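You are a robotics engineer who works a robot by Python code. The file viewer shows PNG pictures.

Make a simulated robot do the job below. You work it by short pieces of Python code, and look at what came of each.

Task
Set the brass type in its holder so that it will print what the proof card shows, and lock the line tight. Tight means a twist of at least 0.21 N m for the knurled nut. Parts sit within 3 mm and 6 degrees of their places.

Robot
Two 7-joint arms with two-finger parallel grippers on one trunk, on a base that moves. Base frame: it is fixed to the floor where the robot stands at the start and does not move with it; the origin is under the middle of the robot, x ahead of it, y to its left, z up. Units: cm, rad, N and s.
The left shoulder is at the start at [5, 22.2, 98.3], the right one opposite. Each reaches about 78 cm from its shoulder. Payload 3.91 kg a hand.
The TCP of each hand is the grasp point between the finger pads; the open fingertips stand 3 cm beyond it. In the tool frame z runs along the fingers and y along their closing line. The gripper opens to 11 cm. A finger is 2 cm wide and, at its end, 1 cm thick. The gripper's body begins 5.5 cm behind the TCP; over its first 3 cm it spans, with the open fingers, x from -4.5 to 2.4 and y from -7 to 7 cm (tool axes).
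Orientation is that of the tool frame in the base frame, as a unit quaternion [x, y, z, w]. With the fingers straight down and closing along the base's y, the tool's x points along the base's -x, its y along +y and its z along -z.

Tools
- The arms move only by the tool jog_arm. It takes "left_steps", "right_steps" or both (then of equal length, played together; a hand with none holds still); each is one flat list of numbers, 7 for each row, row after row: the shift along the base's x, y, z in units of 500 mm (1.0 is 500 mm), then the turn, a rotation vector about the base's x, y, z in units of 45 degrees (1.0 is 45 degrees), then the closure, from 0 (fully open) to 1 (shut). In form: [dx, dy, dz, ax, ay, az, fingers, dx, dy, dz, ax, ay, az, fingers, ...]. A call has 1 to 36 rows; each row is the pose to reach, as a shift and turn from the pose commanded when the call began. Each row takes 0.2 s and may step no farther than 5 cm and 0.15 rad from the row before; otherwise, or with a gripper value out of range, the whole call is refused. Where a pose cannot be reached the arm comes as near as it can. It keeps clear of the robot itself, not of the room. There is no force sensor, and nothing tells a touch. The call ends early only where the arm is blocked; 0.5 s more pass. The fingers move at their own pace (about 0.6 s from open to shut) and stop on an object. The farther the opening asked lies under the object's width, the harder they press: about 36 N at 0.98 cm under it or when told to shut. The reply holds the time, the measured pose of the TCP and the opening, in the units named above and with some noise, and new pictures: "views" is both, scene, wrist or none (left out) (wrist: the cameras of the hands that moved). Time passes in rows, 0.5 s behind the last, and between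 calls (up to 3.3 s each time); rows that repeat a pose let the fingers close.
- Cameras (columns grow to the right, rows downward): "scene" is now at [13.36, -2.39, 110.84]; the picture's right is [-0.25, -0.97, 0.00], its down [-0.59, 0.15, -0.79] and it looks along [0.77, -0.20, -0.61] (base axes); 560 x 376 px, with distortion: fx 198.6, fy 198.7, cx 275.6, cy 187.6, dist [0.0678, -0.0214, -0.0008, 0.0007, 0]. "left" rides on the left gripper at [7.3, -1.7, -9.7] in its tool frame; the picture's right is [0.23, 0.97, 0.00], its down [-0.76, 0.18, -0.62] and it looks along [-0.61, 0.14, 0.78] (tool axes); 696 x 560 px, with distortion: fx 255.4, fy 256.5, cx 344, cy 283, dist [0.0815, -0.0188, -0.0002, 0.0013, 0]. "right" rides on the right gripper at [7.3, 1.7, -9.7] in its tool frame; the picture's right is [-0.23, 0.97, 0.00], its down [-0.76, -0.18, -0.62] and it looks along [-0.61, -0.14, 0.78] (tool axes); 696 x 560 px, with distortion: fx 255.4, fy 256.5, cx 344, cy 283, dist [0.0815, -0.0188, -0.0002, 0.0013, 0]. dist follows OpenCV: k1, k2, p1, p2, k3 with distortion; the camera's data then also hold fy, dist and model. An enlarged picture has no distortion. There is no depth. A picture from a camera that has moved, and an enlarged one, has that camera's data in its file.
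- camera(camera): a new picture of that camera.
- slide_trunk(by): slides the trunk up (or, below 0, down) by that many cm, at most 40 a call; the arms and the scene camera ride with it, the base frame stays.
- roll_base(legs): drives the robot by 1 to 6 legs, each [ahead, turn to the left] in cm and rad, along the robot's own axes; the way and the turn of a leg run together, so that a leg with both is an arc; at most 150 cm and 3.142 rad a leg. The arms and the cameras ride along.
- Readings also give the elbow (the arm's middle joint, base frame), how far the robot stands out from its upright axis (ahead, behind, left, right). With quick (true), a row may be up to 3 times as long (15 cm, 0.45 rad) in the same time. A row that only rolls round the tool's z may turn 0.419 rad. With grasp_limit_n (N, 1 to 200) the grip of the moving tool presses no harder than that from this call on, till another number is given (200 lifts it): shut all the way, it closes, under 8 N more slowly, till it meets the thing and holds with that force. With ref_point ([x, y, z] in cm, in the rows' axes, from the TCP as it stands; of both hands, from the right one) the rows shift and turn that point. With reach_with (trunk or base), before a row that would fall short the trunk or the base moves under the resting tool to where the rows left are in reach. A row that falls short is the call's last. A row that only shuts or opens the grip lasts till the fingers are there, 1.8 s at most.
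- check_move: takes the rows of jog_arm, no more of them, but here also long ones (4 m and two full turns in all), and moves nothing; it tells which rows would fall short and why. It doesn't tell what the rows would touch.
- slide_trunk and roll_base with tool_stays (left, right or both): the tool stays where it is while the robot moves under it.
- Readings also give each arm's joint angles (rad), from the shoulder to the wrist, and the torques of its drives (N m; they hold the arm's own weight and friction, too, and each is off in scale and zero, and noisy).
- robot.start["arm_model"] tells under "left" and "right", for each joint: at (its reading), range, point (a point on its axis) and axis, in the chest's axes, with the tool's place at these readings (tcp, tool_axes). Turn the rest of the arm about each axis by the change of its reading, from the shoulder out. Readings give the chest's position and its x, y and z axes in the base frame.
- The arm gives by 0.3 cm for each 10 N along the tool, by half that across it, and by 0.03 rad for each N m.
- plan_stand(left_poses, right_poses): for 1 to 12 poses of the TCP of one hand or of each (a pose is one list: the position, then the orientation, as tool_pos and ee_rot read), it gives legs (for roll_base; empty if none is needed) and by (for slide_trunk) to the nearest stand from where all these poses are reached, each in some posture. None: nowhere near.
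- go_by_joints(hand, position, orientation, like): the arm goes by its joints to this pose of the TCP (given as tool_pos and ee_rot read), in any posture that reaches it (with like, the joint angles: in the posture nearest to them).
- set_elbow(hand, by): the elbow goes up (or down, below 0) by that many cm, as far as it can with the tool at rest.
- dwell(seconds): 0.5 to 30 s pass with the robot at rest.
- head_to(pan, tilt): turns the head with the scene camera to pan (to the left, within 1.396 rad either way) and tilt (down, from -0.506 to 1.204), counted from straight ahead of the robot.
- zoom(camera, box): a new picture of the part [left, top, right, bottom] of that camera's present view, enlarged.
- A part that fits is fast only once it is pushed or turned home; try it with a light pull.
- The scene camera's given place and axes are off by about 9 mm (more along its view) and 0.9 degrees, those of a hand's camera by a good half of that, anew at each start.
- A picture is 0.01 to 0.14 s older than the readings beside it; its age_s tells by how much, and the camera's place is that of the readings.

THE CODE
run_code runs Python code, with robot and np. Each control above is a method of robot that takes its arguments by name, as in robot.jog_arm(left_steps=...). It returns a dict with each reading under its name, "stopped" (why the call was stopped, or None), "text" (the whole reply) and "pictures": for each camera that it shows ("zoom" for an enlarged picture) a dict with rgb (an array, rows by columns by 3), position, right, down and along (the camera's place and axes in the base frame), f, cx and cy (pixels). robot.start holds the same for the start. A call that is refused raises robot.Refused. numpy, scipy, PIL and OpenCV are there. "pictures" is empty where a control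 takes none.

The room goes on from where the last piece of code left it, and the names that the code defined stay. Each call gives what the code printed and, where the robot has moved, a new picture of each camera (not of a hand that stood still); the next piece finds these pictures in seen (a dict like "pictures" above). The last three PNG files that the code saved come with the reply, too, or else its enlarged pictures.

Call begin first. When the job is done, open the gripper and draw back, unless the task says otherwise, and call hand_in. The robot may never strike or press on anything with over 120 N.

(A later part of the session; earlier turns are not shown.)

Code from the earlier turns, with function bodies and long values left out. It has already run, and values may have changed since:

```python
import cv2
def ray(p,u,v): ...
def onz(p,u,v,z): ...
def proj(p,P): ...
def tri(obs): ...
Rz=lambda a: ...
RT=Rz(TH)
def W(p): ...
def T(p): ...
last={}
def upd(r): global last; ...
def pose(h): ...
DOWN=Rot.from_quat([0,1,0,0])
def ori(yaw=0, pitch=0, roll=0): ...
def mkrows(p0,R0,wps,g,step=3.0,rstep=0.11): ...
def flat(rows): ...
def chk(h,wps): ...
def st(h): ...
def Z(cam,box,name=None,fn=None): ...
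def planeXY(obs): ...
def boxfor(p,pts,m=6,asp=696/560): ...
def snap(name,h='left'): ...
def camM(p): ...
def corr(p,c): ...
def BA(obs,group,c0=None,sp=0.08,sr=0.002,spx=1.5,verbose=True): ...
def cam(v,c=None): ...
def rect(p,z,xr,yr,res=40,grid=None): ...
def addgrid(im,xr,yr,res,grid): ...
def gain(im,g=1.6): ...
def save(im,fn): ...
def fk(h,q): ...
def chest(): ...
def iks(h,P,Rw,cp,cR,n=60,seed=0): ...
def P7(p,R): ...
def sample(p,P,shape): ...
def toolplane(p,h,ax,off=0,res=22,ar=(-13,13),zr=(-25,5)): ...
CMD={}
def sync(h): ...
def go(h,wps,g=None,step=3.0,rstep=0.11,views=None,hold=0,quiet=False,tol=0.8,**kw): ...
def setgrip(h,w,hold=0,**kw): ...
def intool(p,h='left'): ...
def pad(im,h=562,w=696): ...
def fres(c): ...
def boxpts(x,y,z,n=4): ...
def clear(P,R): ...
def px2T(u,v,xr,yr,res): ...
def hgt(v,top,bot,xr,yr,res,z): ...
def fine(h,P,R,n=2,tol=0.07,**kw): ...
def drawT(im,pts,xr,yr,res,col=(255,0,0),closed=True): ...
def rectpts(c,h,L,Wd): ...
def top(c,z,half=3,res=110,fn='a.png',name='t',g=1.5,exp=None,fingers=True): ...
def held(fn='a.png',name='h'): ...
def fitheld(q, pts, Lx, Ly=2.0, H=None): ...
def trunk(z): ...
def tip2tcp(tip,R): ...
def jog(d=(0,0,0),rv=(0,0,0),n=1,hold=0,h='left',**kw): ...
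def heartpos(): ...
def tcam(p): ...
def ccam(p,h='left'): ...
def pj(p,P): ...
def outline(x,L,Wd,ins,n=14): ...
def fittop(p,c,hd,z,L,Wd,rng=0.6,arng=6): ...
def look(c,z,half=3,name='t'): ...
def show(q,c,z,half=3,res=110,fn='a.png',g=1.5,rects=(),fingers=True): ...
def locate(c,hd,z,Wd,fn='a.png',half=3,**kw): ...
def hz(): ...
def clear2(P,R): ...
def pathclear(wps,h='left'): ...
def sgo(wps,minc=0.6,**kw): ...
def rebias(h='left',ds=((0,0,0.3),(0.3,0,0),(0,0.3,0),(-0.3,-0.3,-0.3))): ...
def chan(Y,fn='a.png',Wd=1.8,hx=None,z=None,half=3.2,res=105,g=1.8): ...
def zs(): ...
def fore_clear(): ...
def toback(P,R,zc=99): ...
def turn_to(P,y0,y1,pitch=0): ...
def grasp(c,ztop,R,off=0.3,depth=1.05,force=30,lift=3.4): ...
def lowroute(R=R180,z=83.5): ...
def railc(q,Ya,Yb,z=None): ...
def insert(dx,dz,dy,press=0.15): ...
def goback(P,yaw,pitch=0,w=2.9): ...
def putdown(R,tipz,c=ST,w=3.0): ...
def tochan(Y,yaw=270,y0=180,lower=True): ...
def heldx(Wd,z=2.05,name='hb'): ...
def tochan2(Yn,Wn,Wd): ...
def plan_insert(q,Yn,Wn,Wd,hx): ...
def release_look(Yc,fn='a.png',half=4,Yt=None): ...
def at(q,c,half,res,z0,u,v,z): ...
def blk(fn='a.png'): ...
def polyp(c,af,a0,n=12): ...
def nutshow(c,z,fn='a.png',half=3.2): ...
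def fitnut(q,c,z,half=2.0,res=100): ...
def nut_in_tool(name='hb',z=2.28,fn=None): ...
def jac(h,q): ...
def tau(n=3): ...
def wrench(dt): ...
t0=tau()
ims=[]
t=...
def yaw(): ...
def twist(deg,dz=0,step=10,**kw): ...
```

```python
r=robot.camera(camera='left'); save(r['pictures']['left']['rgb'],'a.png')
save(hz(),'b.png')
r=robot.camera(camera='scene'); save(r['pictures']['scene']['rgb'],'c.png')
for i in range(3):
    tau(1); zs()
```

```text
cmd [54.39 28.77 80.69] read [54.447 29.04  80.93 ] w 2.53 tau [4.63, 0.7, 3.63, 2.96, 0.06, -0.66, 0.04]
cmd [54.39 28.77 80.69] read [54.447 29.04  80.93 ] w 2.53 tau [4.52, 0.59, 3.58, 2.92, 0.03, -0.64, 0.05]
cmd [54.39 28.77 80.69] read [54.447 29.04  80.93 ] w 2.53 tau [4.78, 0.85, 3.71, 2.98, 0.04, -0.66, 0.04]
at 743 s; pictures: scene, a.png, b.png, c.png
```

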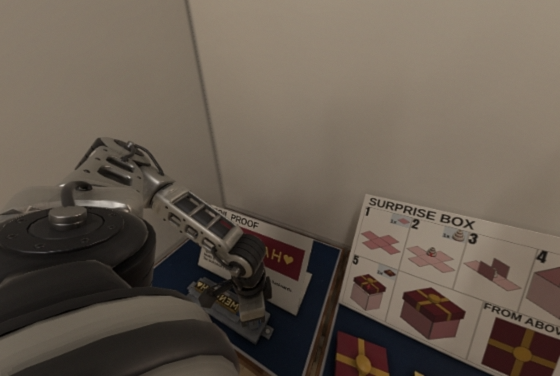

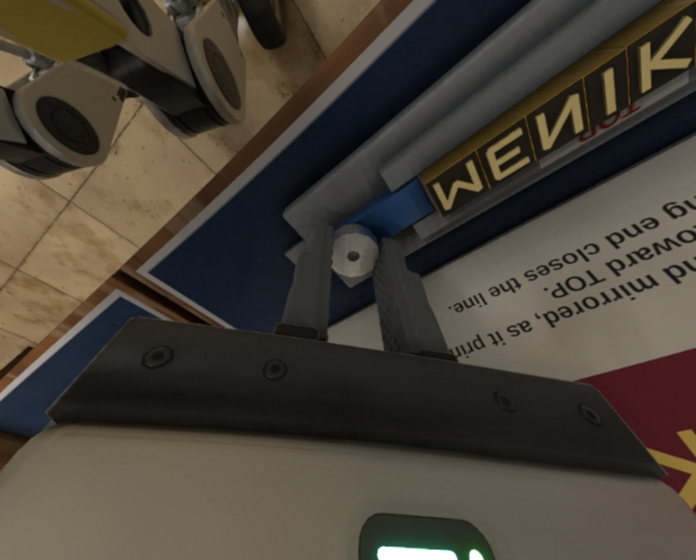

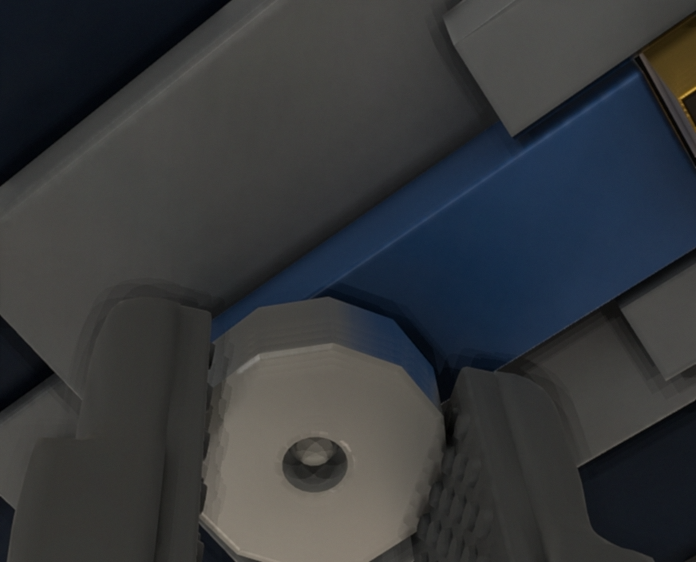

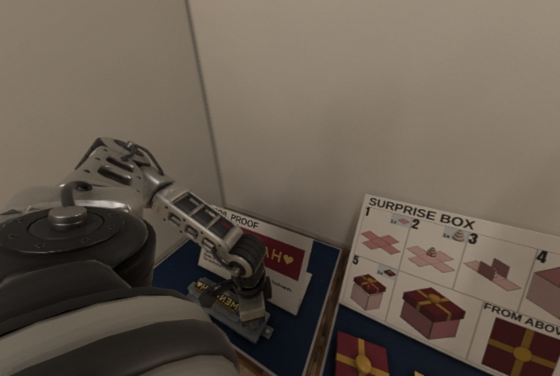

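```python
t0=tau(3); zs()
for dz in (0.15,0.1,0.1,0.1):
    jog((0,0,dz)); t=tau(3); zs(); print('   wrench',np.round(wrench(t-t0),2))
save(hz(),'b.png')
```

```text
cmd [54.39 28.77 80.69] read [54.447 29.04  80.93 ] w 2.53 tau [4.65, 0.88, 3.59, 2.95, 0.04, -0.69, 0.03]
cmd [54.39 28.77 80.84] read [54.447 29.04  80.93 ] w 2.53 tau [4.55, 0.77, 3.5, 4.03, 0.35, -0.72, 0.04]
   wrench [-2.03 -0.91  2.58  0.11 -0.08  0.03]
cmd [54.39 28.77 80.94] read [54.447 29.04  80.93 ] w 2.53 tau [4.88, 1.01, 3.9, 4.36, 0.36, -0.62, 0.04]
   wrench [-2.06 -0.29  5.32  0.11 -0.02  0.02]
cmd [54.39 28.77 81.04] read [54.447 29.04  80.93 ] w 2.53 tau [5.81, 0.67, 4.69, 4.73, 0.29, -0.89, 0.04]
   wrench [-1.03 -1.9   7.34  0.15  0.06  0.02]
cmd [54.39 28.77 81.14] read [54.453 29.031 80.93 ] w 2.53 tau [6.13, 0.87, 4.95, 5.09, 0.33, -0.76, 0.03]
   wrench [-1.37 -1.23 10.31  0.12  0.01  0.01]
at 752 s; pictures: scene, b.png
```

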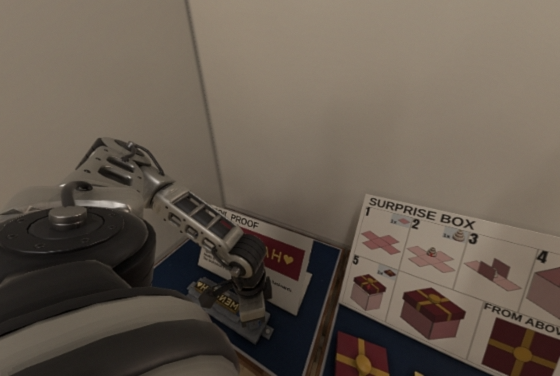

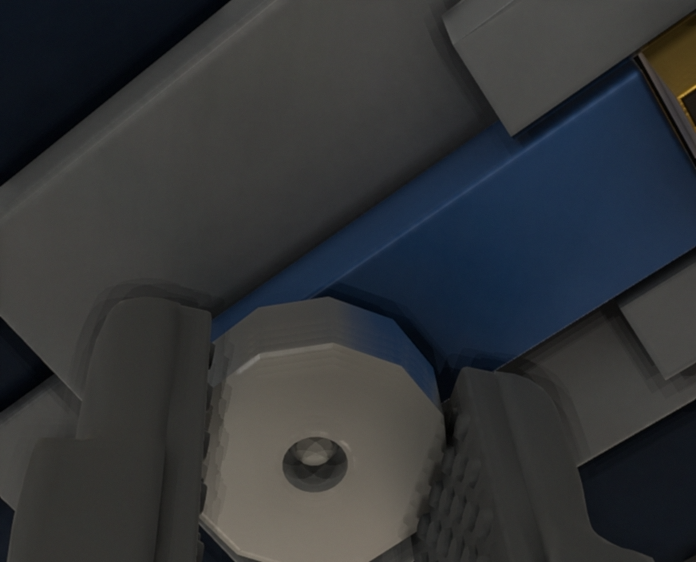

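```python
jog((0,0,-0.29)); zs()
setgrip('left',3.9,hold=1); zs()
a=hz()
twist(60); twist(90)
b=hz()
save(np.hstack([a,b]),'b.png'); st('left')
```

```text
cmd [54.39 28.77 80.85] read [54.444 29.026 80.93 ] w 2.53 tau [4.73, 0.47, 4.04, 4.1, 0.44, -1.19, 0.0]
width 3.92
cmd [54.39 28.77 80.85] read [54.349 28.647 80.73 ] w 3.92 tau [5.58, 2.62, 4.2, 3.06, 0.12, -0.13, 0.02]
yaw 10 lag -0.03  z cmd 80.85 read [54.29 28.76 80.8 ] w 3.92 q7 -1.50 tau [5.45, 3.0, 3.95, 3.26, 0.06, -0.09, 0.11]
yaw 100 lag 0.25  z cmd 80.85 read [54.22 28.81 80.83] w 3.92 q7 0.08 tau [4.75, 3.28, 4.15, 3.59, -0.07, -0.09, 0.09]
left T [54.217 28.811 80.83 ] ypr [100.248  -0.097   0.061] w 3.92 elbow [ 50.187  53.715 114.41 ] q [1.112, 1.456, -1.916, 2.37, -2.239, 1.087, 0.08]
at 757 s; pictures: scene, left, b.png
```

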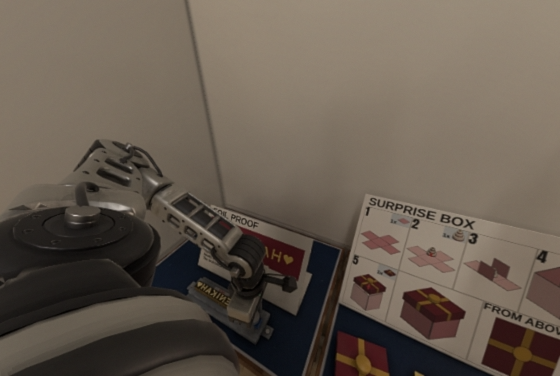

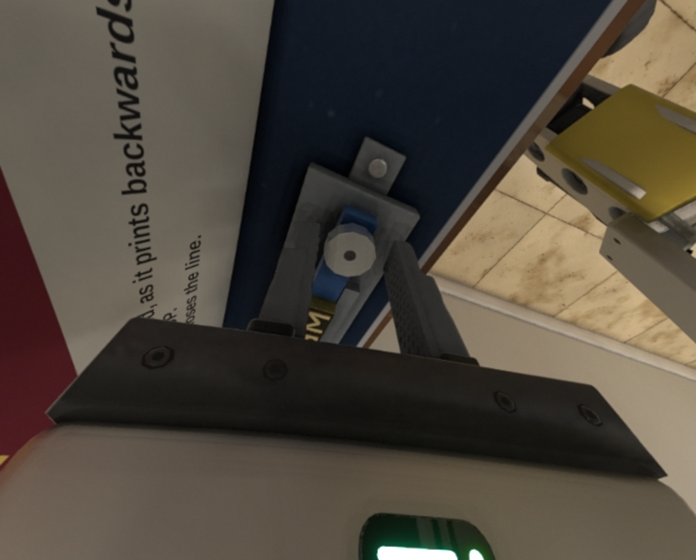

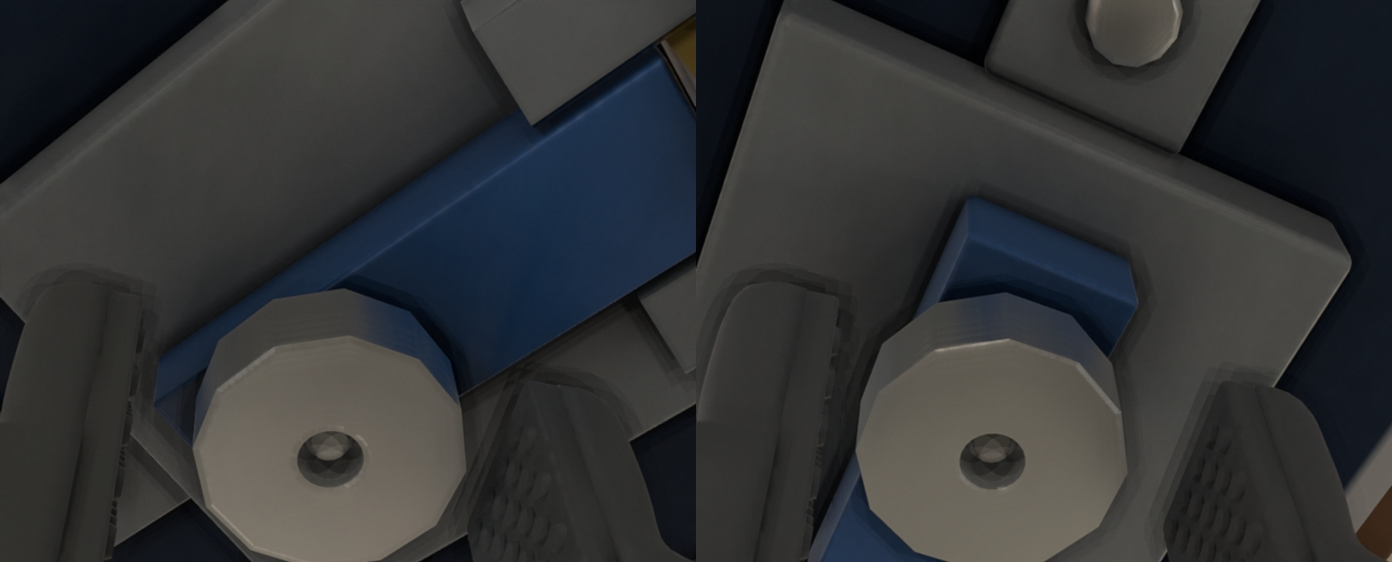

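```python
jog((0.13,0.08,0)); a=hz()
twist(75); b=hz(); twist(75); c=hz()
save(np.hstack([a,b,c]),'b.png'); st('left')
```

```text
yaw 175 lag 0.38  z cmd 80.85 read [54.61 28.78 80.89] w 3.92 q7 1.37 tau [5.15, 4.19, 3.84, 3.31, -0.08, -0.13, 0.01]
yaw -110 lag 0.42  z cmd 80.85 read [54.41 28.89 80.73] w 3.92 q7 2.68 tau [4.72, 3.04, 4.28, 2.88, 0.07, 0.02, 0.03]
left T [54.408 28.888 80.73 ] ypr [-109.577    0.109   -0.034] w 3.92 elbow [ 50.046  53.687 113.97 ] q [1.031, 1.457, -1.822, 2.36, -2.227, 1.096, 2.681]
at 761 s; pictures: scene, left
```

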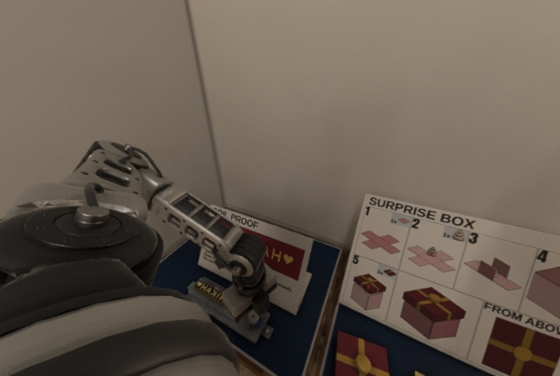

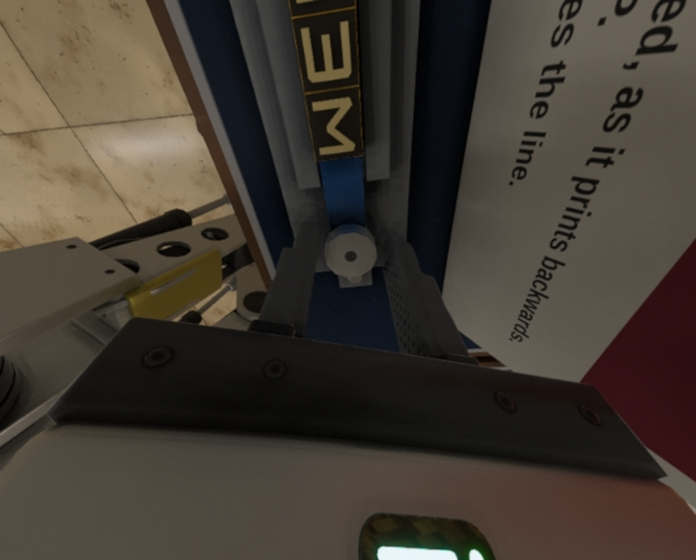

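View b.png

```text
The path b.png is not an absolute path, it should start with `/`. Maybe you meant /b.png?
```

```python
save(cv2.resize(gain(np.hstack([a,b,c]),1.5),None,fx=0.75,fy=0.75),'d.png')
```

```text
at 761 s; pictures: d.png
```

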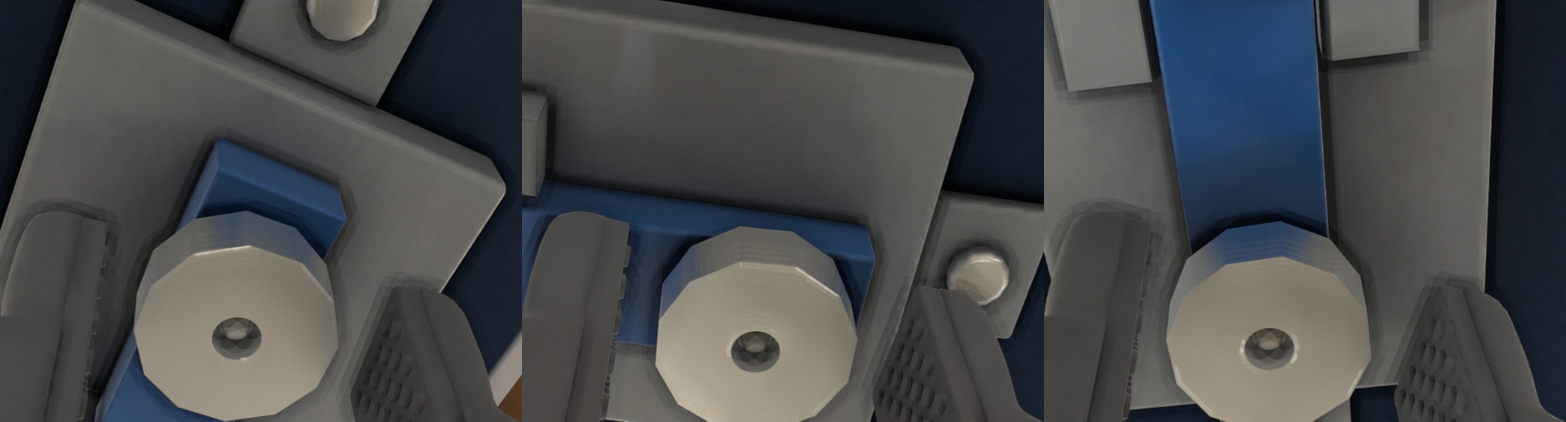

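```python
setgrip('left',0,hold=3,grasp_limit_n=20); zs()
jog((0,0,-0.1))
def stroke(total,step=15,lim=-0.2,dzper=0.0):
    done=0
    while done<total-1e-6:
        s=min(step,total-done)
        t=twist(-s,dz=-dzper*s/360,step=8); done+=s
        if t<lim: print('torque up after',done); break
    return done
ims=[hz()]
n=stroke(150); ims.append(hz())
save(gain(np.hstack(ims),1.5),'d.png')
```

```text
width 2.68
cmd [54.52 28.85 80.85] read [54.327 28.829 80.66 ] w 2.68 tau [6.4, 3.51, 5.28, 2.64, -0.48, -0.39, 0.03]
yaw -125 lag 0.09  z cmd 80.75 read [54.33 28.82 80.65] w 2.68 q7 2.42 tau [6.76, 2.83, 5.27, 2.47, -0.4, -0.3, 0.02]
yaw -140 lag 0.45  z cmd 80.75 read [54.33 28.81 80.65] w 2.68 q7 2.17 tau [6.03, 2.53, 5.43, 3.52, -0.33, -0.37, 0.01]
yaw -155 lag 0.07  z cmd 80.75 read [54.33 28.81 80.64] w 2.68 q7 1.90 tau [5.99, 2.66, 5.06, 3.31, -0.26, -0.63, 0.0]
yaw -170 lag 0.22  z cmd 80.75 read [54.33 28.81 80.64] w 2.68 q7 1.64 tau [6.09, 2.56, 5.04, 3.45, -0.24, -0.64, -0.01]
yaw 175 lag 0.12  z cmd 80.75 read [54.33 28.79 80.63] w 2.68 q7 1.37 tau [5.27, 3.4, 4.51, 3.33, -0.16, -0.22, 0.0]
yaw 160 lag 0.03  z cmd 80.75 read [54.34 28.78 80.63] w 2.68 q7 1.11 tau [7.0, 3.06, 5.73, 2.93, -0.43, -0.27, 0.02]
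yaw 145 lag 0.11  z cmd 80.75 read [54.34 28.78 80.63] w 2.67 q7 0.84 tau [6.44, 3.78, 5.0, 2.5, -0.38, -0.17, 0.0]
yaw 130 lag -0.13  z cmd 80.75 read [54.39 28.88 80.65] w 2.67 q7 0.58 tau [6.28, 2.68, 5.0, 3.19, -0.19, -0.53, -0.01]
yaw 115 lag -0.05  z cmd 80.75 read [54.37 28.89 80.64] w 2.67 q7 0.32 tau [5.77, 3.59, 4.71, 3.56, -0.06, -0.01, 0.09]
yaw 100 lag -0.10  z cmd 80.75 read [54.37 28.89 80.64] w 2.67 q7 0.05 tau [6.36, 4.67, 5.64, 3.11, -0.35, 0.16, -0.01]
at 771 s; pictures: scene, left, d.png
```

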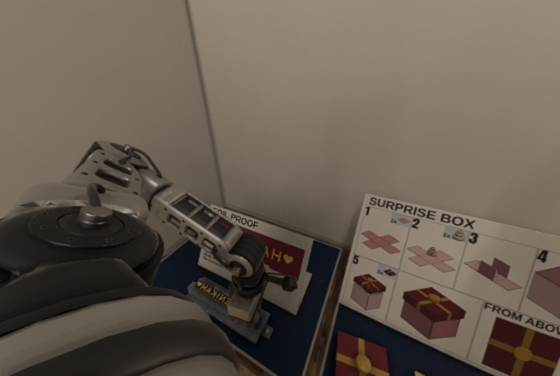

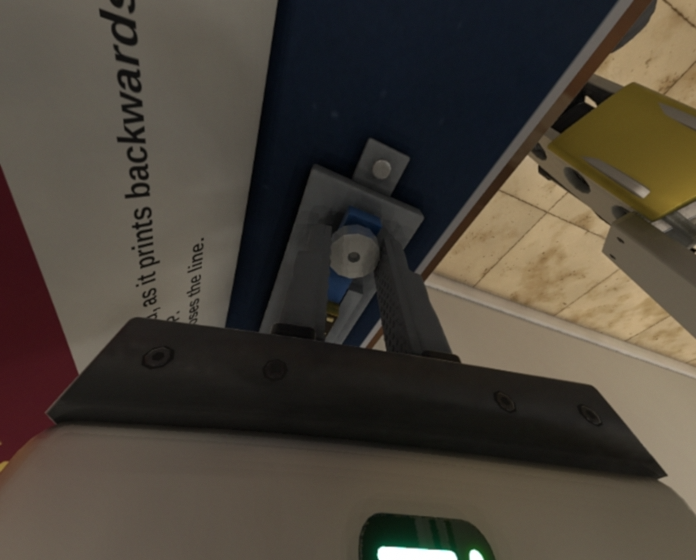

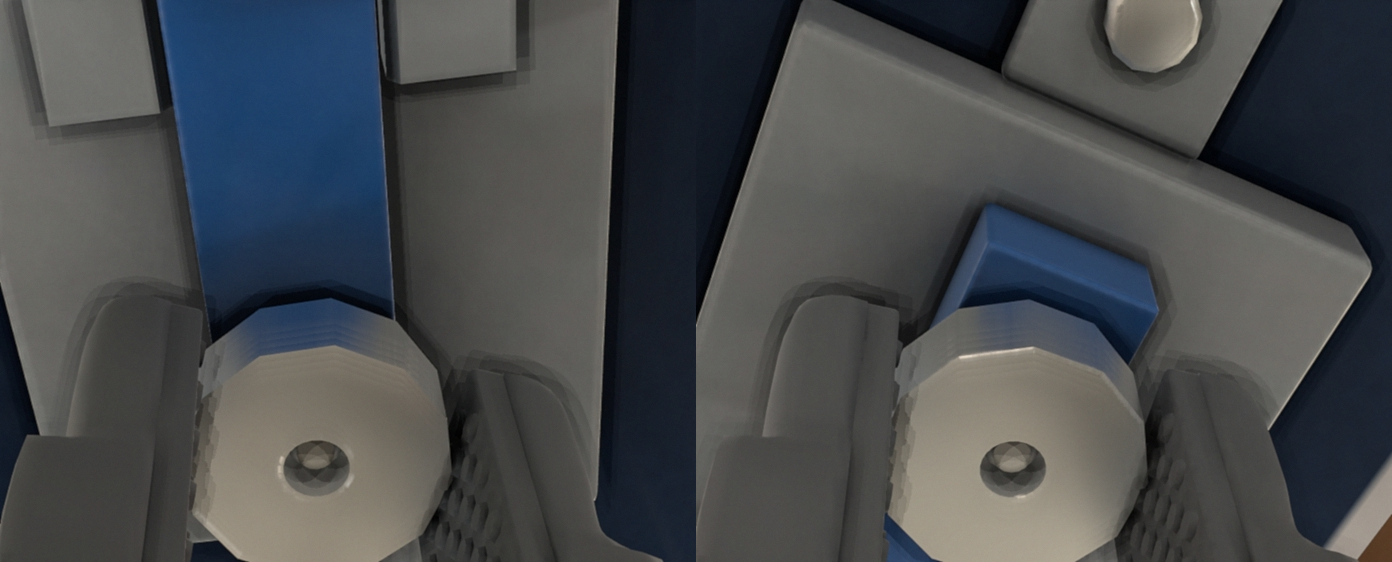

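```python
jog((-0.08,0,-0.1))
ims=[hz()]
n=stroke(150,dzper=0.12); ims.append(hz())
save(gain(np.hstack(ims),1.5),'d.png')
```

```text
yaw 85 lag 0.16  z cmd 80.64 read [54.34 28.89 80.64] w 2.67 q7 -0.20 tau [4.03, 2.86, 3.68, 2.57, -0.05, -0.11, 0.13]
yaw 70 lag 0.17  z cmd 80.64 read [54.34 28.9  80.64] w 2.67 q7 -0.46 tau [5.61, 3.96, 4.39, 2.17, -0.32, 0.21, 0.0]
yaw 55 lag -0.02  z cmd 80.63 read [54.32 28.9  80.63] w 2.67 q7 -0.72 tau [4.18, 4.2, 3.52, 3.08, 0.0, 0.55, 0.06]
yaw 40 lag -0.01  z cmd 80.63 read [54.24 28.86 80.65] w 2.67 q7 -0.99 tau [4.68, 3.95, 3.97, 2.98, 0.04, 0.16, 0.0]
yaw 25 lag -0.04  z cmd 80.62 read [54.25 28.87 80.65] w 2.67 q7 -1.25 tau [5.75, 2.46, 4.6, 3.29, -0.06, -0.34, 0.0]
yaw 10 lag 0.10  z cmd 80.62 read [54.24 28.88 80.64] w 2.67 q7 -1.51 tau [4.92, 3.5, 4.46, 3.47, -0.04, -0.24, 0.01]
yaw -5 lag 0.02  z cmd 80.62 read [54.24 28.88 80.64] w 2.67 q7 -1.76 tau [5.52, 1.9, 4.91, 3.41, -0.17, -0.46, -0.01]
yaw -20 lag 0.03  z cmd 80.61 read [54.25 28.88 80.63] w 2.67 q7 -2.03 tau [6.12, 1.72, 4.67, 3.44, -0.03, -0.52, 0.0]
yaw -35 lag 0.04  z cmd 80.61 read [54.25 28.91 80.63] w 2.65 q7 -2.29 tau [4.96, 3.48, 4.16, 3.46, -0.09, -0.27, 0.0]
yaw -50 lag 0.03  z cmd 80.60 read [54.25 28.9  80.62] w 2.65 q7 -2.55 tau [6.12, 1.87, 4.65, 3.41, 0.02, -0.48, 0.0]
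at 779 s; pictures: scene, left, d.png
```

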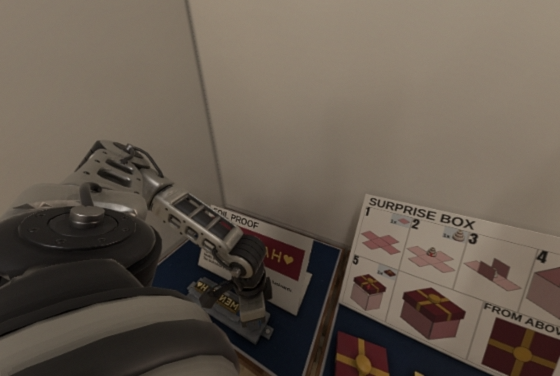

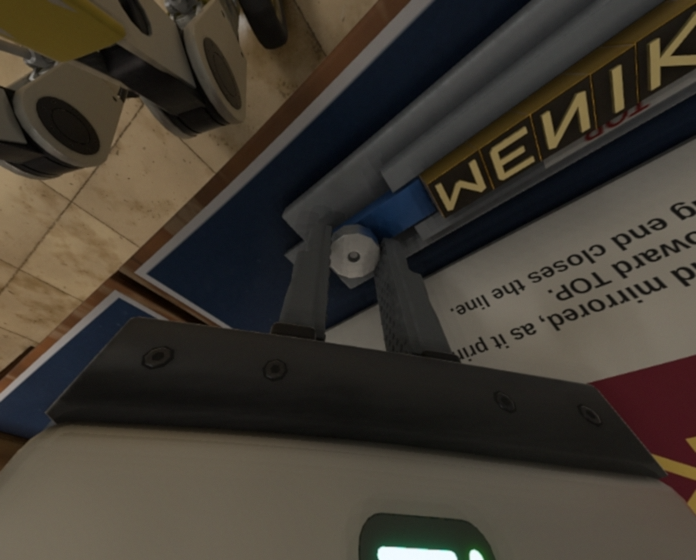

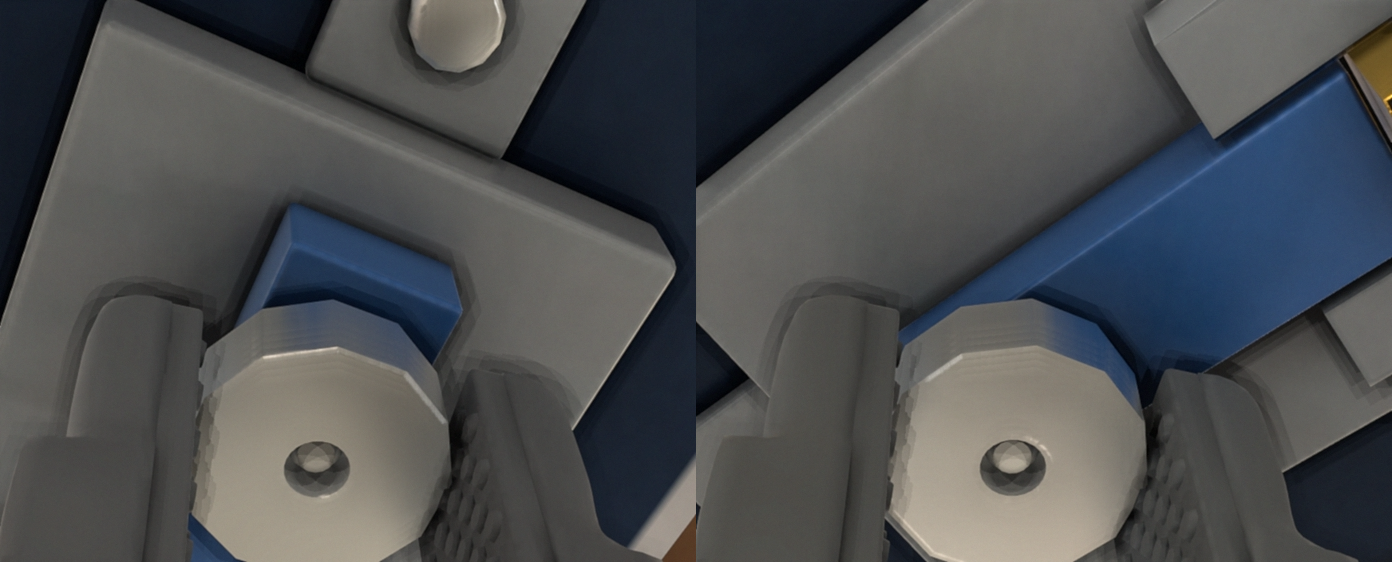

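```python
def regrip(back=300,dx=0,dy=0,dz=0,F=20):
    setgrip('left',3.9,hold=1); a=hz()
    twist(back/2,step=15); twist(back/2,step=15)
    if dx or dy or dz: jog((dx,dy,dz))
    b=hz()
    setgrip('left',0,hold=3,grasp_limit_n=F); zs()
    return [a,b,hz()]
ims=regrip(dx=-0.03,dz=0.05)
jog((0,0,-0.08))
n=stroke(300,dzper=0.1); ims.append(hz())
save(cv2.resize(gain(np.vstack([np.hstack(ims[:2]),np.hstack(ims[2:])]),1.5),None,fx=0.8,fy=0.8),'d.png')
```

```text
width 3.86
yaw 100 lag 0.50  z cmd 80.60 read [54.4  28.75 80.62] w 3.86 q7 0.07 tau [4.52, 3.88, 4.21, 3.39, 0.01, -0.11, 0.1]
yaw -110 lag 0.28  z cmd 80.60 read [54.38 28.69 80.67] w 3.86 q7 2.68 tau [4.53, 4.62, 3.95, 3.41, -0.06, -0.14, 0.02]
width 2.68
cmd [54.41 28.85 80.65] read [54.416 28.708 80.66 ] w 2.68 tau [3.95, 4.08, 2.97, 3.87, 0.68, 0.23, 0.02]
yaw -125 lag -0.02  z cmd 80.57 read [54.41 28.69 80.66] w 2.68 q7 2.42 tau [4.74, 3.96, 3.83, 3.14, 0.28, 0.09, 0.02]
yaw -140 lag -0.12  z cmd 80.56 read [54.41 28.7  80.65] w 2.68 q7 2.15 tau [4.64, 4.39, 4.19, 3.41, -0.01, -0.09, -0.01]
yaw -155 lag 0.07  z cmd 80.56 read [54.42 28.72 80.65] w 2.68 q7 1.88 tau [5.18, 4.02, 4.17, 3.13, 0.02, -0.09, 0.0]
yaw -170 lag -0.14  z cmd 80.55 read [54.41 28.73 80.64] w 2.68 q7 1.62 tau [4.48, 3.89, 3.97, 3.09, -0.07, -0.24, 0.0]
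yaw 175 lag 0.12  z cmd 80.55 read [54.41 28.74 80.64] w 2.68 q7 1.36 tau [4.38, 4.13, 3.96, 3.0, -0.06, -0.34, 0.0]
yaw 160 lag -0.22  z cmd 80.55 read [54.42 28.76 80.63] w 2.68 q7 1.09 tau [4.36, 3.97, 3.9, 3.12, -0.11, -0.22, 0.02]
yaw 145 lag -0.21  z cmd 80.54 read [54.42 28.75 80.63] w 2.68 q7 0.84 tau [5.05, 3.62, 4.23, 3.12, 0.06, -0.22, 0.0]
yaw 130 lag -0.13  z cmd 80.54 read [54.43 28.76 80.62] w 2.68 q7 0.57 tau [6.2, 2.93, 4.77, 3.44, -0.05, -0.58, 0.0]
yaw 115 lag 0.02  z cmd 80.53 read [54.44 28.76 80.62] w 2.67 q7 0.33 tau [4.67, 3.3, 3.81, 3.41, 0.14, -0.48, 0.02]
yaw 100 lag -0.17  z cmd 80.53 read [54.44 28.76 80.61] w 2.67 q7 0.07 tau [4.27, 2.58, 3.66, 4.48, 0.34, -0.42, 0.01]
yaw 85 lag 0.01  z cmd 80.52 read [54.44 28.76 80.61] w 2.67 q7 -0.19 tau [4.37, 2.71, 3.55, 4.38, 0.35, -0.36, 0.0]
yaw 70 lag 0.06  z cmd 80.52 read [54.44 28.75 80.61] w 2.67 q7 -0.45 tau [4.23, 2.61, 3.49, 4.45, 0.42, -0.29, -0.02]
yaw 55 lag -0.13  z cmd 80.52 read [54.35 28.65 80.64] w 2.65 q7 -0.72 tau [4.2, 4.46, 3.36, 3.71, 0.44, -0.06, 0.01]
yaw 40 lag -0.01  z cmd 80.51 read [54.36 28.69 80.64] w 2.54 q7 -0.98 tau [4.82, 4.2, 3.71, 3.6, -0.01, -0.24, 0.08]
yaw 25 lag -0.15  z cmd 80.51 read [54.36 28.7  80.63] w 2.54 q7 -1.24 tau [4.39, 3.23, 3.44, 4.23, 0.53, -0.22, 0.0]
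yaw 10 lag 0.10  z cmd 80.50 read [54.35 28.71 80.63] w 2.54 q7 -1.50 tau [4.72, 3.77, 3.7, 4.85, 0.47, -0.23, 0.0]
yaw -5 lag -0.24  z cmd 80.50 read [54.36 28.87 80.58] w 2.54 q7 -1.76 tau [4.77, 3.67, 3.68, 4.75, 0.51, -0.19, 0.01]
yaw -20 lag 0.19  z cmd 80.50 read [54.36 28.88 80.57] w 2.54 q7 -2.02 tau [4.45, 3.48, 3.29, 4.43, 0.54, -0.35, 0.0]
yaw -35 lag 0.11  z cmd 80.49 read [54.37 28.89 80.57] w 2.54 q7 -2.29 tau [4.76, 2.58, 3.72, 4.63, 0.26, -0.63, 0.0]
yaw -50 lag -0.05  z cmd 80.49 read [54.37 28.9  80.56] w 2.54 q7 -2.55 tau [4.97, 2.47, 3.7, 4.55, 0.46, -0.6, 0.01]
at 803 s; pictures: scene, d.png
```

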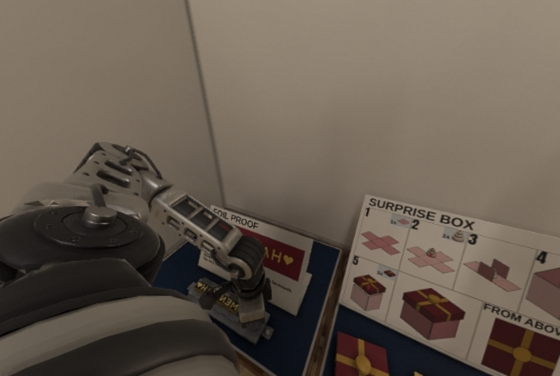

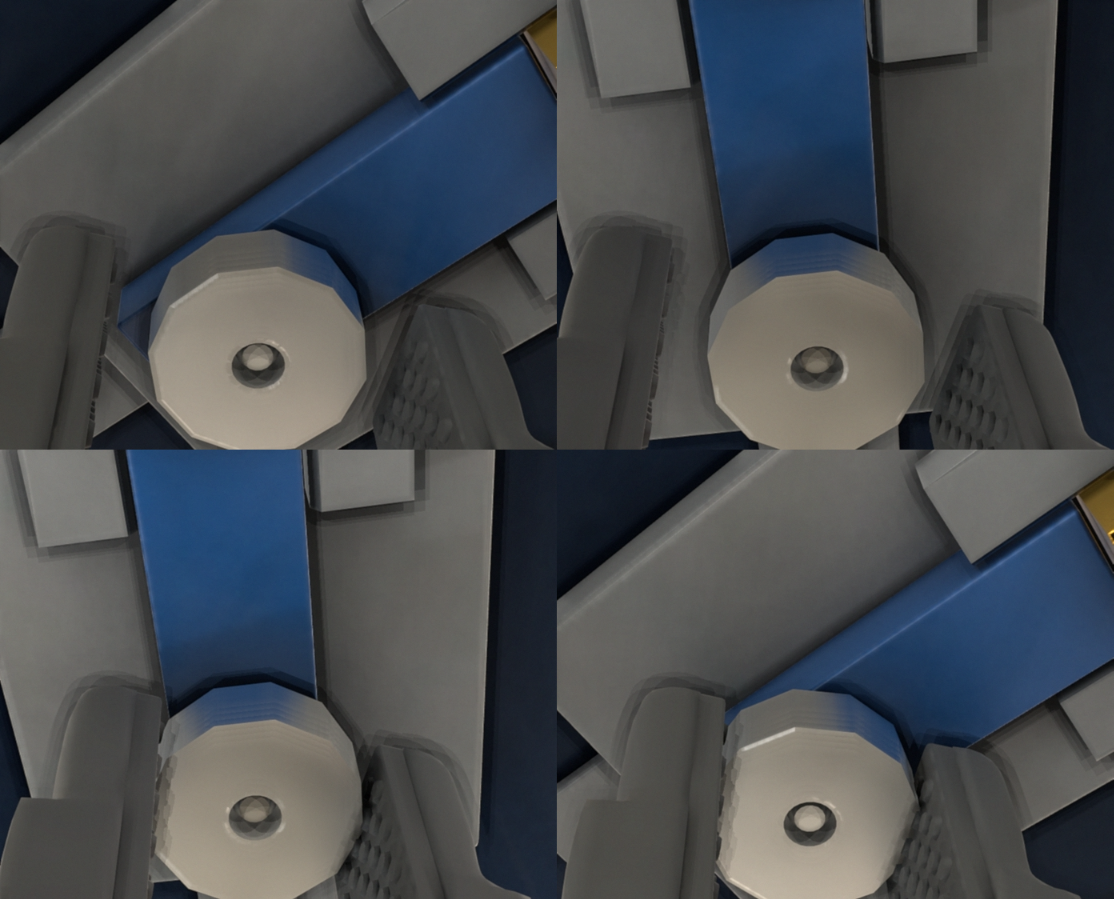

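```python
setgrip('left',3.9,hold=1); jog((0,0,0.16)); a=hz()
twist(150,step=15); twist(150,step=15); b=hz()
setgrip('left',0,hold=3,grasp_limit_n=20); zs()
ims=[a,b,hz()]
jog((0,0,-0.05))
n=stroke(300,step=12,dzper=0.1,lim=-0.12); ims.append(hz())
save(cv2.resize(gain(np.vstack([np.hstack(ims[:2]),np.hstack(ims[2:])]),1.5),None,fx=0.8,fy=0.8),'d.png')
```

```text
width 3.91
yaw 100 lag 0.15  z cmd 80.65 read [54.49 28.9  80.74] w 3.91 q7 0.06 tau [4.62, 4.5, 4.28, 3.63, 0.1, -0.06, 0.08]
yaw -110 lag 0.17  z cmd 80.65 read [54.23 28.71 80.66] w 3.91 q7 2.66 tau [4.53, 5.69, 3.86, 3.58, -0.04, -0.14, 0.05]
width 2.69
cmd [54.41  28.85  80.647] read [54.267 28.674 80.66 ] w 2.69 tau [4.63, 4.88, 3.91, 3.32, 0.11, -0.01, 0.03]
yaw -122 lag -0.23  z cmd 80.59 read [54.25 28.68 80.65] w 2.69 q7 2.46 tau [3.36, 4.97, 2.74, 3.6, 0.33, 0.2, -0.01]
yaw -134 lag 0.08  z cmd 80.59 read [54.26 28.7  80.65] w 2.69 q7 2.25 tau [3.59, 5.24, 2.92, 3.12, 0.09, 0.25, 0.01]
yaw -146 lag 0.03  z cmd 80.59 read [54.26 28.7  80.65] w 2.69 q7 2.04 tau [4.41, 4.98, 3.85, 3.41, 0.19, -0.07, 0.0]
yaw -158 lag -0.04  z cmd 80.58 read [54.25 28.72 80.64] w 2.69 q7 1.83 tau [3.64, 5.44, 3.12, 3.02, 0.1, 0.19, 0.0]
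yaw -170 lag -0.14  z cmd 80.58 read [54.25 28.73 80.64] w 2.69 q7 1.61 tau [4.28, 4.75, 3.54, 3.1, 0.08, -0.17, 0.01]
yaw 178 lag 0.06  z cmd 80.58 read [54.25 28.73 80.63] w 2.69 q7 1.41 tau [4.77, 4.32, 4.04, 3.25, 0.07, -0.02, 0.01]
yaw 166 lag 0.08  z cmd 80.57 read [54.26 28.74 80.63] w 2.69 q7 1.20 tau [4.88, 4.36, 4.08, 3.32, 0.07, -0.07, 0.01]
yaw 154 lag -0.02  z cmd 80.57 read [54.24 28.74 80.64] w 2.69 q7 0.99 tau [5.61, 4.85, 4.56, 3.78, 0.03, 0.02, 0.1]
yaw 142 lag 0.08  z cmd 80.57 read [54.25 28.75 80.63] w 2.69 q7 0.79 tau [5.48, 5.27, 4.65, 3.98, 0.07, -0.11, -0.01]
yaw 130 lag 0.12  z cmd 80.56 read [54.25 28.76 80.63] w 2.69 q7 0.58 tau [5.15, 4.32, 4.54, 4.99, 0.22, 0.0, -0.02]
yaw 118 lag 0.12  z cmd 80.56 read [54.25 28.76 80.63] w 2.69 q7 0.37 tau [4.83, 4.17, 3.97, 4.81, 0.4, -0.29, -0.01]
yaw 106 lag -0.13  z cmd 80.56 read [54.32 28.86 80.69] w 2.69 q7 0.16 tau [4.57, 4.22, 3.94, 4.89, 0.41, -0.27, -0.02]
yaw 94 lag -0.02  z cmd 80.55 read [54.33 28.86 80.69] w 2.69 q7 -0.05 tau [4.56, 3.76, 3.85, 5.07, 0.44, -0.17, -0.01]
yaw 82 lag 0.03  z cmd 80.55 read [54.34 28.84 80.69] w 2.64 q7 -0.26 tau [4.64, 4.41, 3.79, 5.05, 0.47, -0.29, -0.01]
yaw 70 lag -0.05  z cmd 80.55 read [54.36 28.84 80.7 ] w 2.64 q7 -0.46 tau [4.25, 3.11, 4.05, 4.88, 0.54, -0.17, 0.0]
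yaw 58 lag -0.00  z cmd 80.54 read [54.35 28.83 80.69] w 2.64 q7 -0.67 tau [4.53, 3.16, 3.88, 4.9, 0.4, -0.19, -0.01]
yaw 46 lag -0.03  z cmd 80.54 read [54.36 28.82 80.69] w 2.64 q7 -0.88 tau [4.48, 3.11, 3.73, 5.01, 0.47, -0.22, 0.0]
yaw 34 lag 0.26  z cmd 80.54 read [54.32 28.8  80.61] w 2.65 q7 -1.09 tau [5.02, 3.77, 3.86, 4.85, 0.73, -0.4, -0.01]
yaw 22 lag 0.09  z cmd 80.53 read [54.3  28.68 80.64] w 2.53 q7 -1.30 tau [4.51, 3.69, 3.58, 3.58, 0.11, -0.27, 0.09]
yaw 10 lag 0.33  z cmd 80.53 read [54.29 28.71 80.64] w 2.53 q7 -1.50 tau [5.67, 4.03, 4.5, 2.48, -0.27, 0.0, 0.05]
yaw -2 lag 0.17  z cmd 80.53 read [54.3  28.73 80.63] w 2.53 q7 -1.71 tau [6.07, 3.17, 4.86, 3.32, -0.21, -0.6, -0.01]
yaw -14 lag 0.08  z cmd 80.52 read [54.26 28.82 80.71] w 2.53 q7 -1.93 tau [6.07, 3.03, 5.21, 3.62, -0.02, -0.55, 0.02]
yaw -26 lag 0.13  z cmd 80.52 read [54.27 28.84 80.71] w 2.53 q7 -2.14 tau [6.28, 2.96, 4.9, 3.81, -0.19, -0.64, 0.0]
yaw -38 lag -0.01  z cmd 80.52 read [54.28 28.87 80.7 ] w 2.53 q7 -2.34 tau [5.92, 2.53, 4.86, 4.57, 0.17, -0.76, -0.02]
yaw -50 lag -0.05  z cmd 80.51 read [54.21 28.86 80.65] w 2.53 q7 -2.55 tau [5.56, 2.4, 4.47, 4.32, 0.03, -0.84, -0.01]
at 830 s; pictures: scene, d.png
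```

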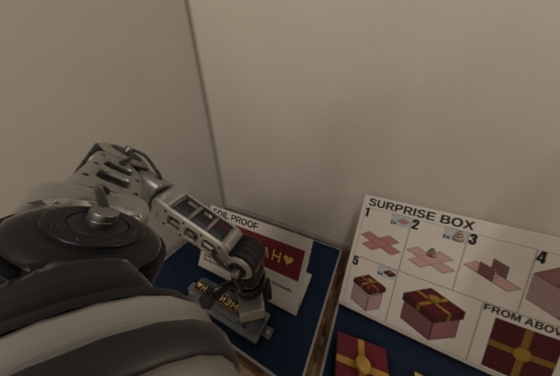

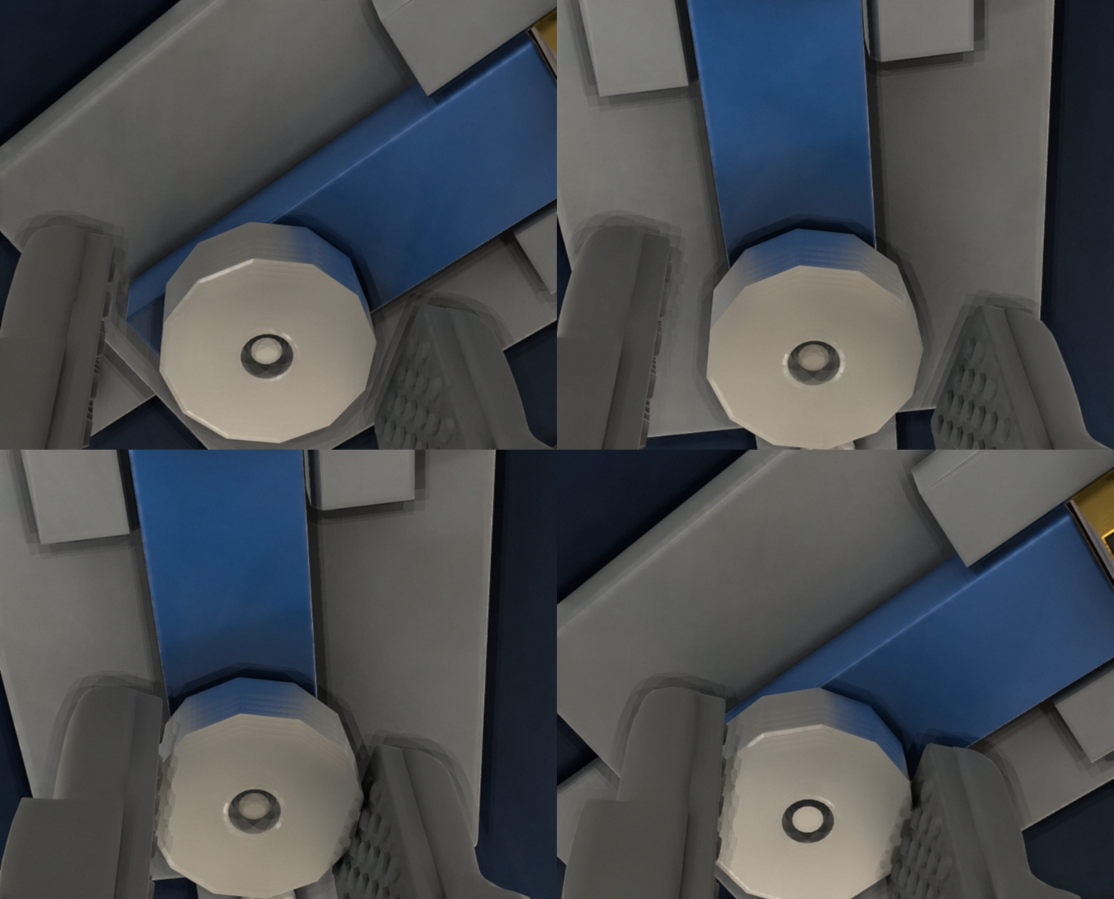

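```python
setgrip('left',3.9,hold=1); jog((0,0,0.1)); a=hz()
twist(150,step=15); twist(150,step=15); b=hz()
setgrip('left',0,hold=3,grasp_limit_n=20); zs()
ims=[a,b,hz()]
jog((0,0,-0.03))
n=stroke(300,step=12,dzper=0.08,lim=-0.12); ims.append(hz())
save(cv2.resize(gain(np.vstack([np.hstack(ims[:2]),np.hstack(ims[2:])]),1.3),None,fx=0.8,fy=0.8),'d.png')
```

```text
width 3.9
yaw 100 lag 0.15  z cmd 80.61 read [54.34 28.83 80.83] w 3.90 q7 0.05 tau [4.87, 5.13, 4.05, 3.67, -0.05, -0.16, 0.04]
yaw -110 lag 0.42  z cmd 80.61 read [54.24 28.86 80.72] w 3.90 q7 2.67 tau [4.63, 5.29, 4.12, 3.49, 0.04, -0.05, 0.08]
width 2.69
cmd [54.41  28.85  80.613] read [54.304 28.726 80.66 ] w 2.69 tau [3.6, 5.55, 2.87, 3.94, 0.58, 0.21, 0.02]
yaw -122 lag -0.00  z cmd 80.58 read [54.3  28.75 80.66] w 2.69 q7 2.45 tau [4.43, 6.71, 3.64, 2.77, 0.12, 0.51, 0.0]
yaw -134 lag 0.31  z cmd 80.58 read [54.29 28.76 80.67] w 2.69 q7 2.24 tau [4.85, 6.69, 3.61, 2.57, 0.13, 0.46, 0.0]
yaw -146 lag 0.15  z cmd 80.58 read [54.29 28.78 80.66] w 2.69 q7 2.03 tau [5.95, 6.35, 4.68, 2.21, -0.33, 0.11, 0.0]
yaw -158 lag 0.20  z cmd 80.57 read [54.37 28.86 80.65] w 2.69 q7 1.83 tau [5.17, 7.29, 4.36, 2.76, -0.44, 0.58, -0.02]
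yaw -170 lag 0.22  z cmd 80.57 read [54.37 28.86 80.66] w 2.68 q7 1.62 tau [5.99, 6.09, 4.97, 2.73, -0.62, 0.5, 0.0]
yaw 178 lag -0.08  z cmd 80.57 read [54.37 28.87 80.66] w 2.68 q7 1.41 tau [5.66, 5.24, 4.08, 3.26, -0.14, 0.13, 0.03]
yaw 166 lag 0.08  z cmd 80.56 read [54.37 28.89 80.65] w 2.68 q7 1.20 tau [5.44, 5.54, 4.06, 3.45, -0.02, -0.09, 0.0]
yaw 154 lag -0.02  z cmd 80.56 read [54.38 28.91 80.66] w 2.68 q7 0.99 tau [5.28, 5.68, 4.68, 3.72, -0.01, -0.12, 0.03]
yaw 142 lag 0.24  z cmd 80.56 read [54.38 28.92 80.65] w 2.68 q7 0.78 tau [5.24, 4.76, 3.87, 4.8, 0.32, -0.22, 0.0]
yaw 130 lag 0.03  z cmd 80.56 read [54.21 28.87 80.67] w 2.68 q7 0.57 tau [5.15, 4.82, 3.87, 5.01, 0.45, -0.27, -0.02]
yaw 118 lag 0.28  z cmd 80.55 read [54.24 28.86 80.68] w 2.68 q7 0.36 tau [5.53, 3.77, 4.36, 4.9, 0.45, -0.61, -0.02]
yaw 106 lag 0.03  z cmd 80.55 read [54.24 28.88 80.68] w 2.68 q7 0.15 tau [4.99, 4.31, 3.83, 4.9, 0.41, -0.21, -0.01]
yaw 94 lag 0.14  z cmd 80.55 read [54.26 28.87 80.68] w 2.68 q7 -0.06 tau [4.22, 4.54, 3.66, 4.5, 0.65, -0.47, -0.01]
yaw 82 lag 0.29  z cmd 80.55 read [54.27 28.85 80.68] w 2.68 q7 -0.26 tau [5.64, 3.57, 4.3, 5.23, 0.35, -0.58, 0.0]
yaw 70 lag 0.06  z cmd 80.54 read [54.28 28.86 80.68] w 2.67 q7 -0.47 tau [4.55, 3.74, 3.53, 5.23, 0.86, -0.3, 0.01]
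yaw 58 lag 0.24  z cmd 80.54 read [54.39 28.81 80.61] w 2.67 q7 -0.67 tau [4.2, 3.73, 3.53, 5.6, 0.68, -0.31, 0.0]
yaw 46 lag -0.03  z cmd 80.54 read [54.37 28.79 80.61] w 2.64 q7 -0.89 tau [5.17, 4.54, 3.85, 4.71, 0.63, -0.25, -0.01]
yaw 34 lag -0.08  z cmd 80.54 read [54.27 28.71 80.8 ] w 2.51 q7 -1.10 tau [4.18, 4.3, 3.77, 2.45, 0.12, -0.28, 0.02]
yaw 22 lag 0.20  z cmd 80.53 read [54.26 28.75 80.8 ] w 2.51 q7 -1.30 tau [5.74, 5.41, 4.77, 2.39, -0.32, -0.16, 0.0]
yaw 10 lag 0.10  z cmd 80.53 read [54.26 28.77 80.8 ] w 2.51 q7 -1.51 tau [5.85, 5.21, 4.26, 2.15, -0.35, -0.03, -0.02]
yaw -2 lag 0.28  z cmd 80.53 read [54.2  28.92 80.66] w 2.56 q7 -1.72 tau [5.54, 3.86, 4.67, 2.45, -0.62, -0.29, -0.02]
yaw -14 lag 0.18  z cmd 80.52 read [54.22 28.95 80.66] w 2.52 q7 -1.93 tau [6.37, 4.12, 5.07, 2.56, -0.33, -0.13, 0.0]
yaw -26 lag 0.13  z cmd 80.52 read [54.22 28.98 80.65] w 2.52 q7 -2.15 tau [6.13, 4.76, 4.6, 2.49, -0.33, 0.17, 0.01]
yaw -38 lag 0.24  z cmd 80.52 read [54.27 28.9  80.78] w 2.52 q7 -2.35 tau [5.56, 3.94, 4.61, 3.45, -0.21, -0.65, -0.01]
yaw -50 lag 0.28  z cmd 80.52 read [54.29 28.9  80.77] w 2.52 q7 -2.56 tau [6.26, 3.23, 4.72, 3.44, -0.09, -0.48, 0.0]
at 857 s; pictures: scene, d.png
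```

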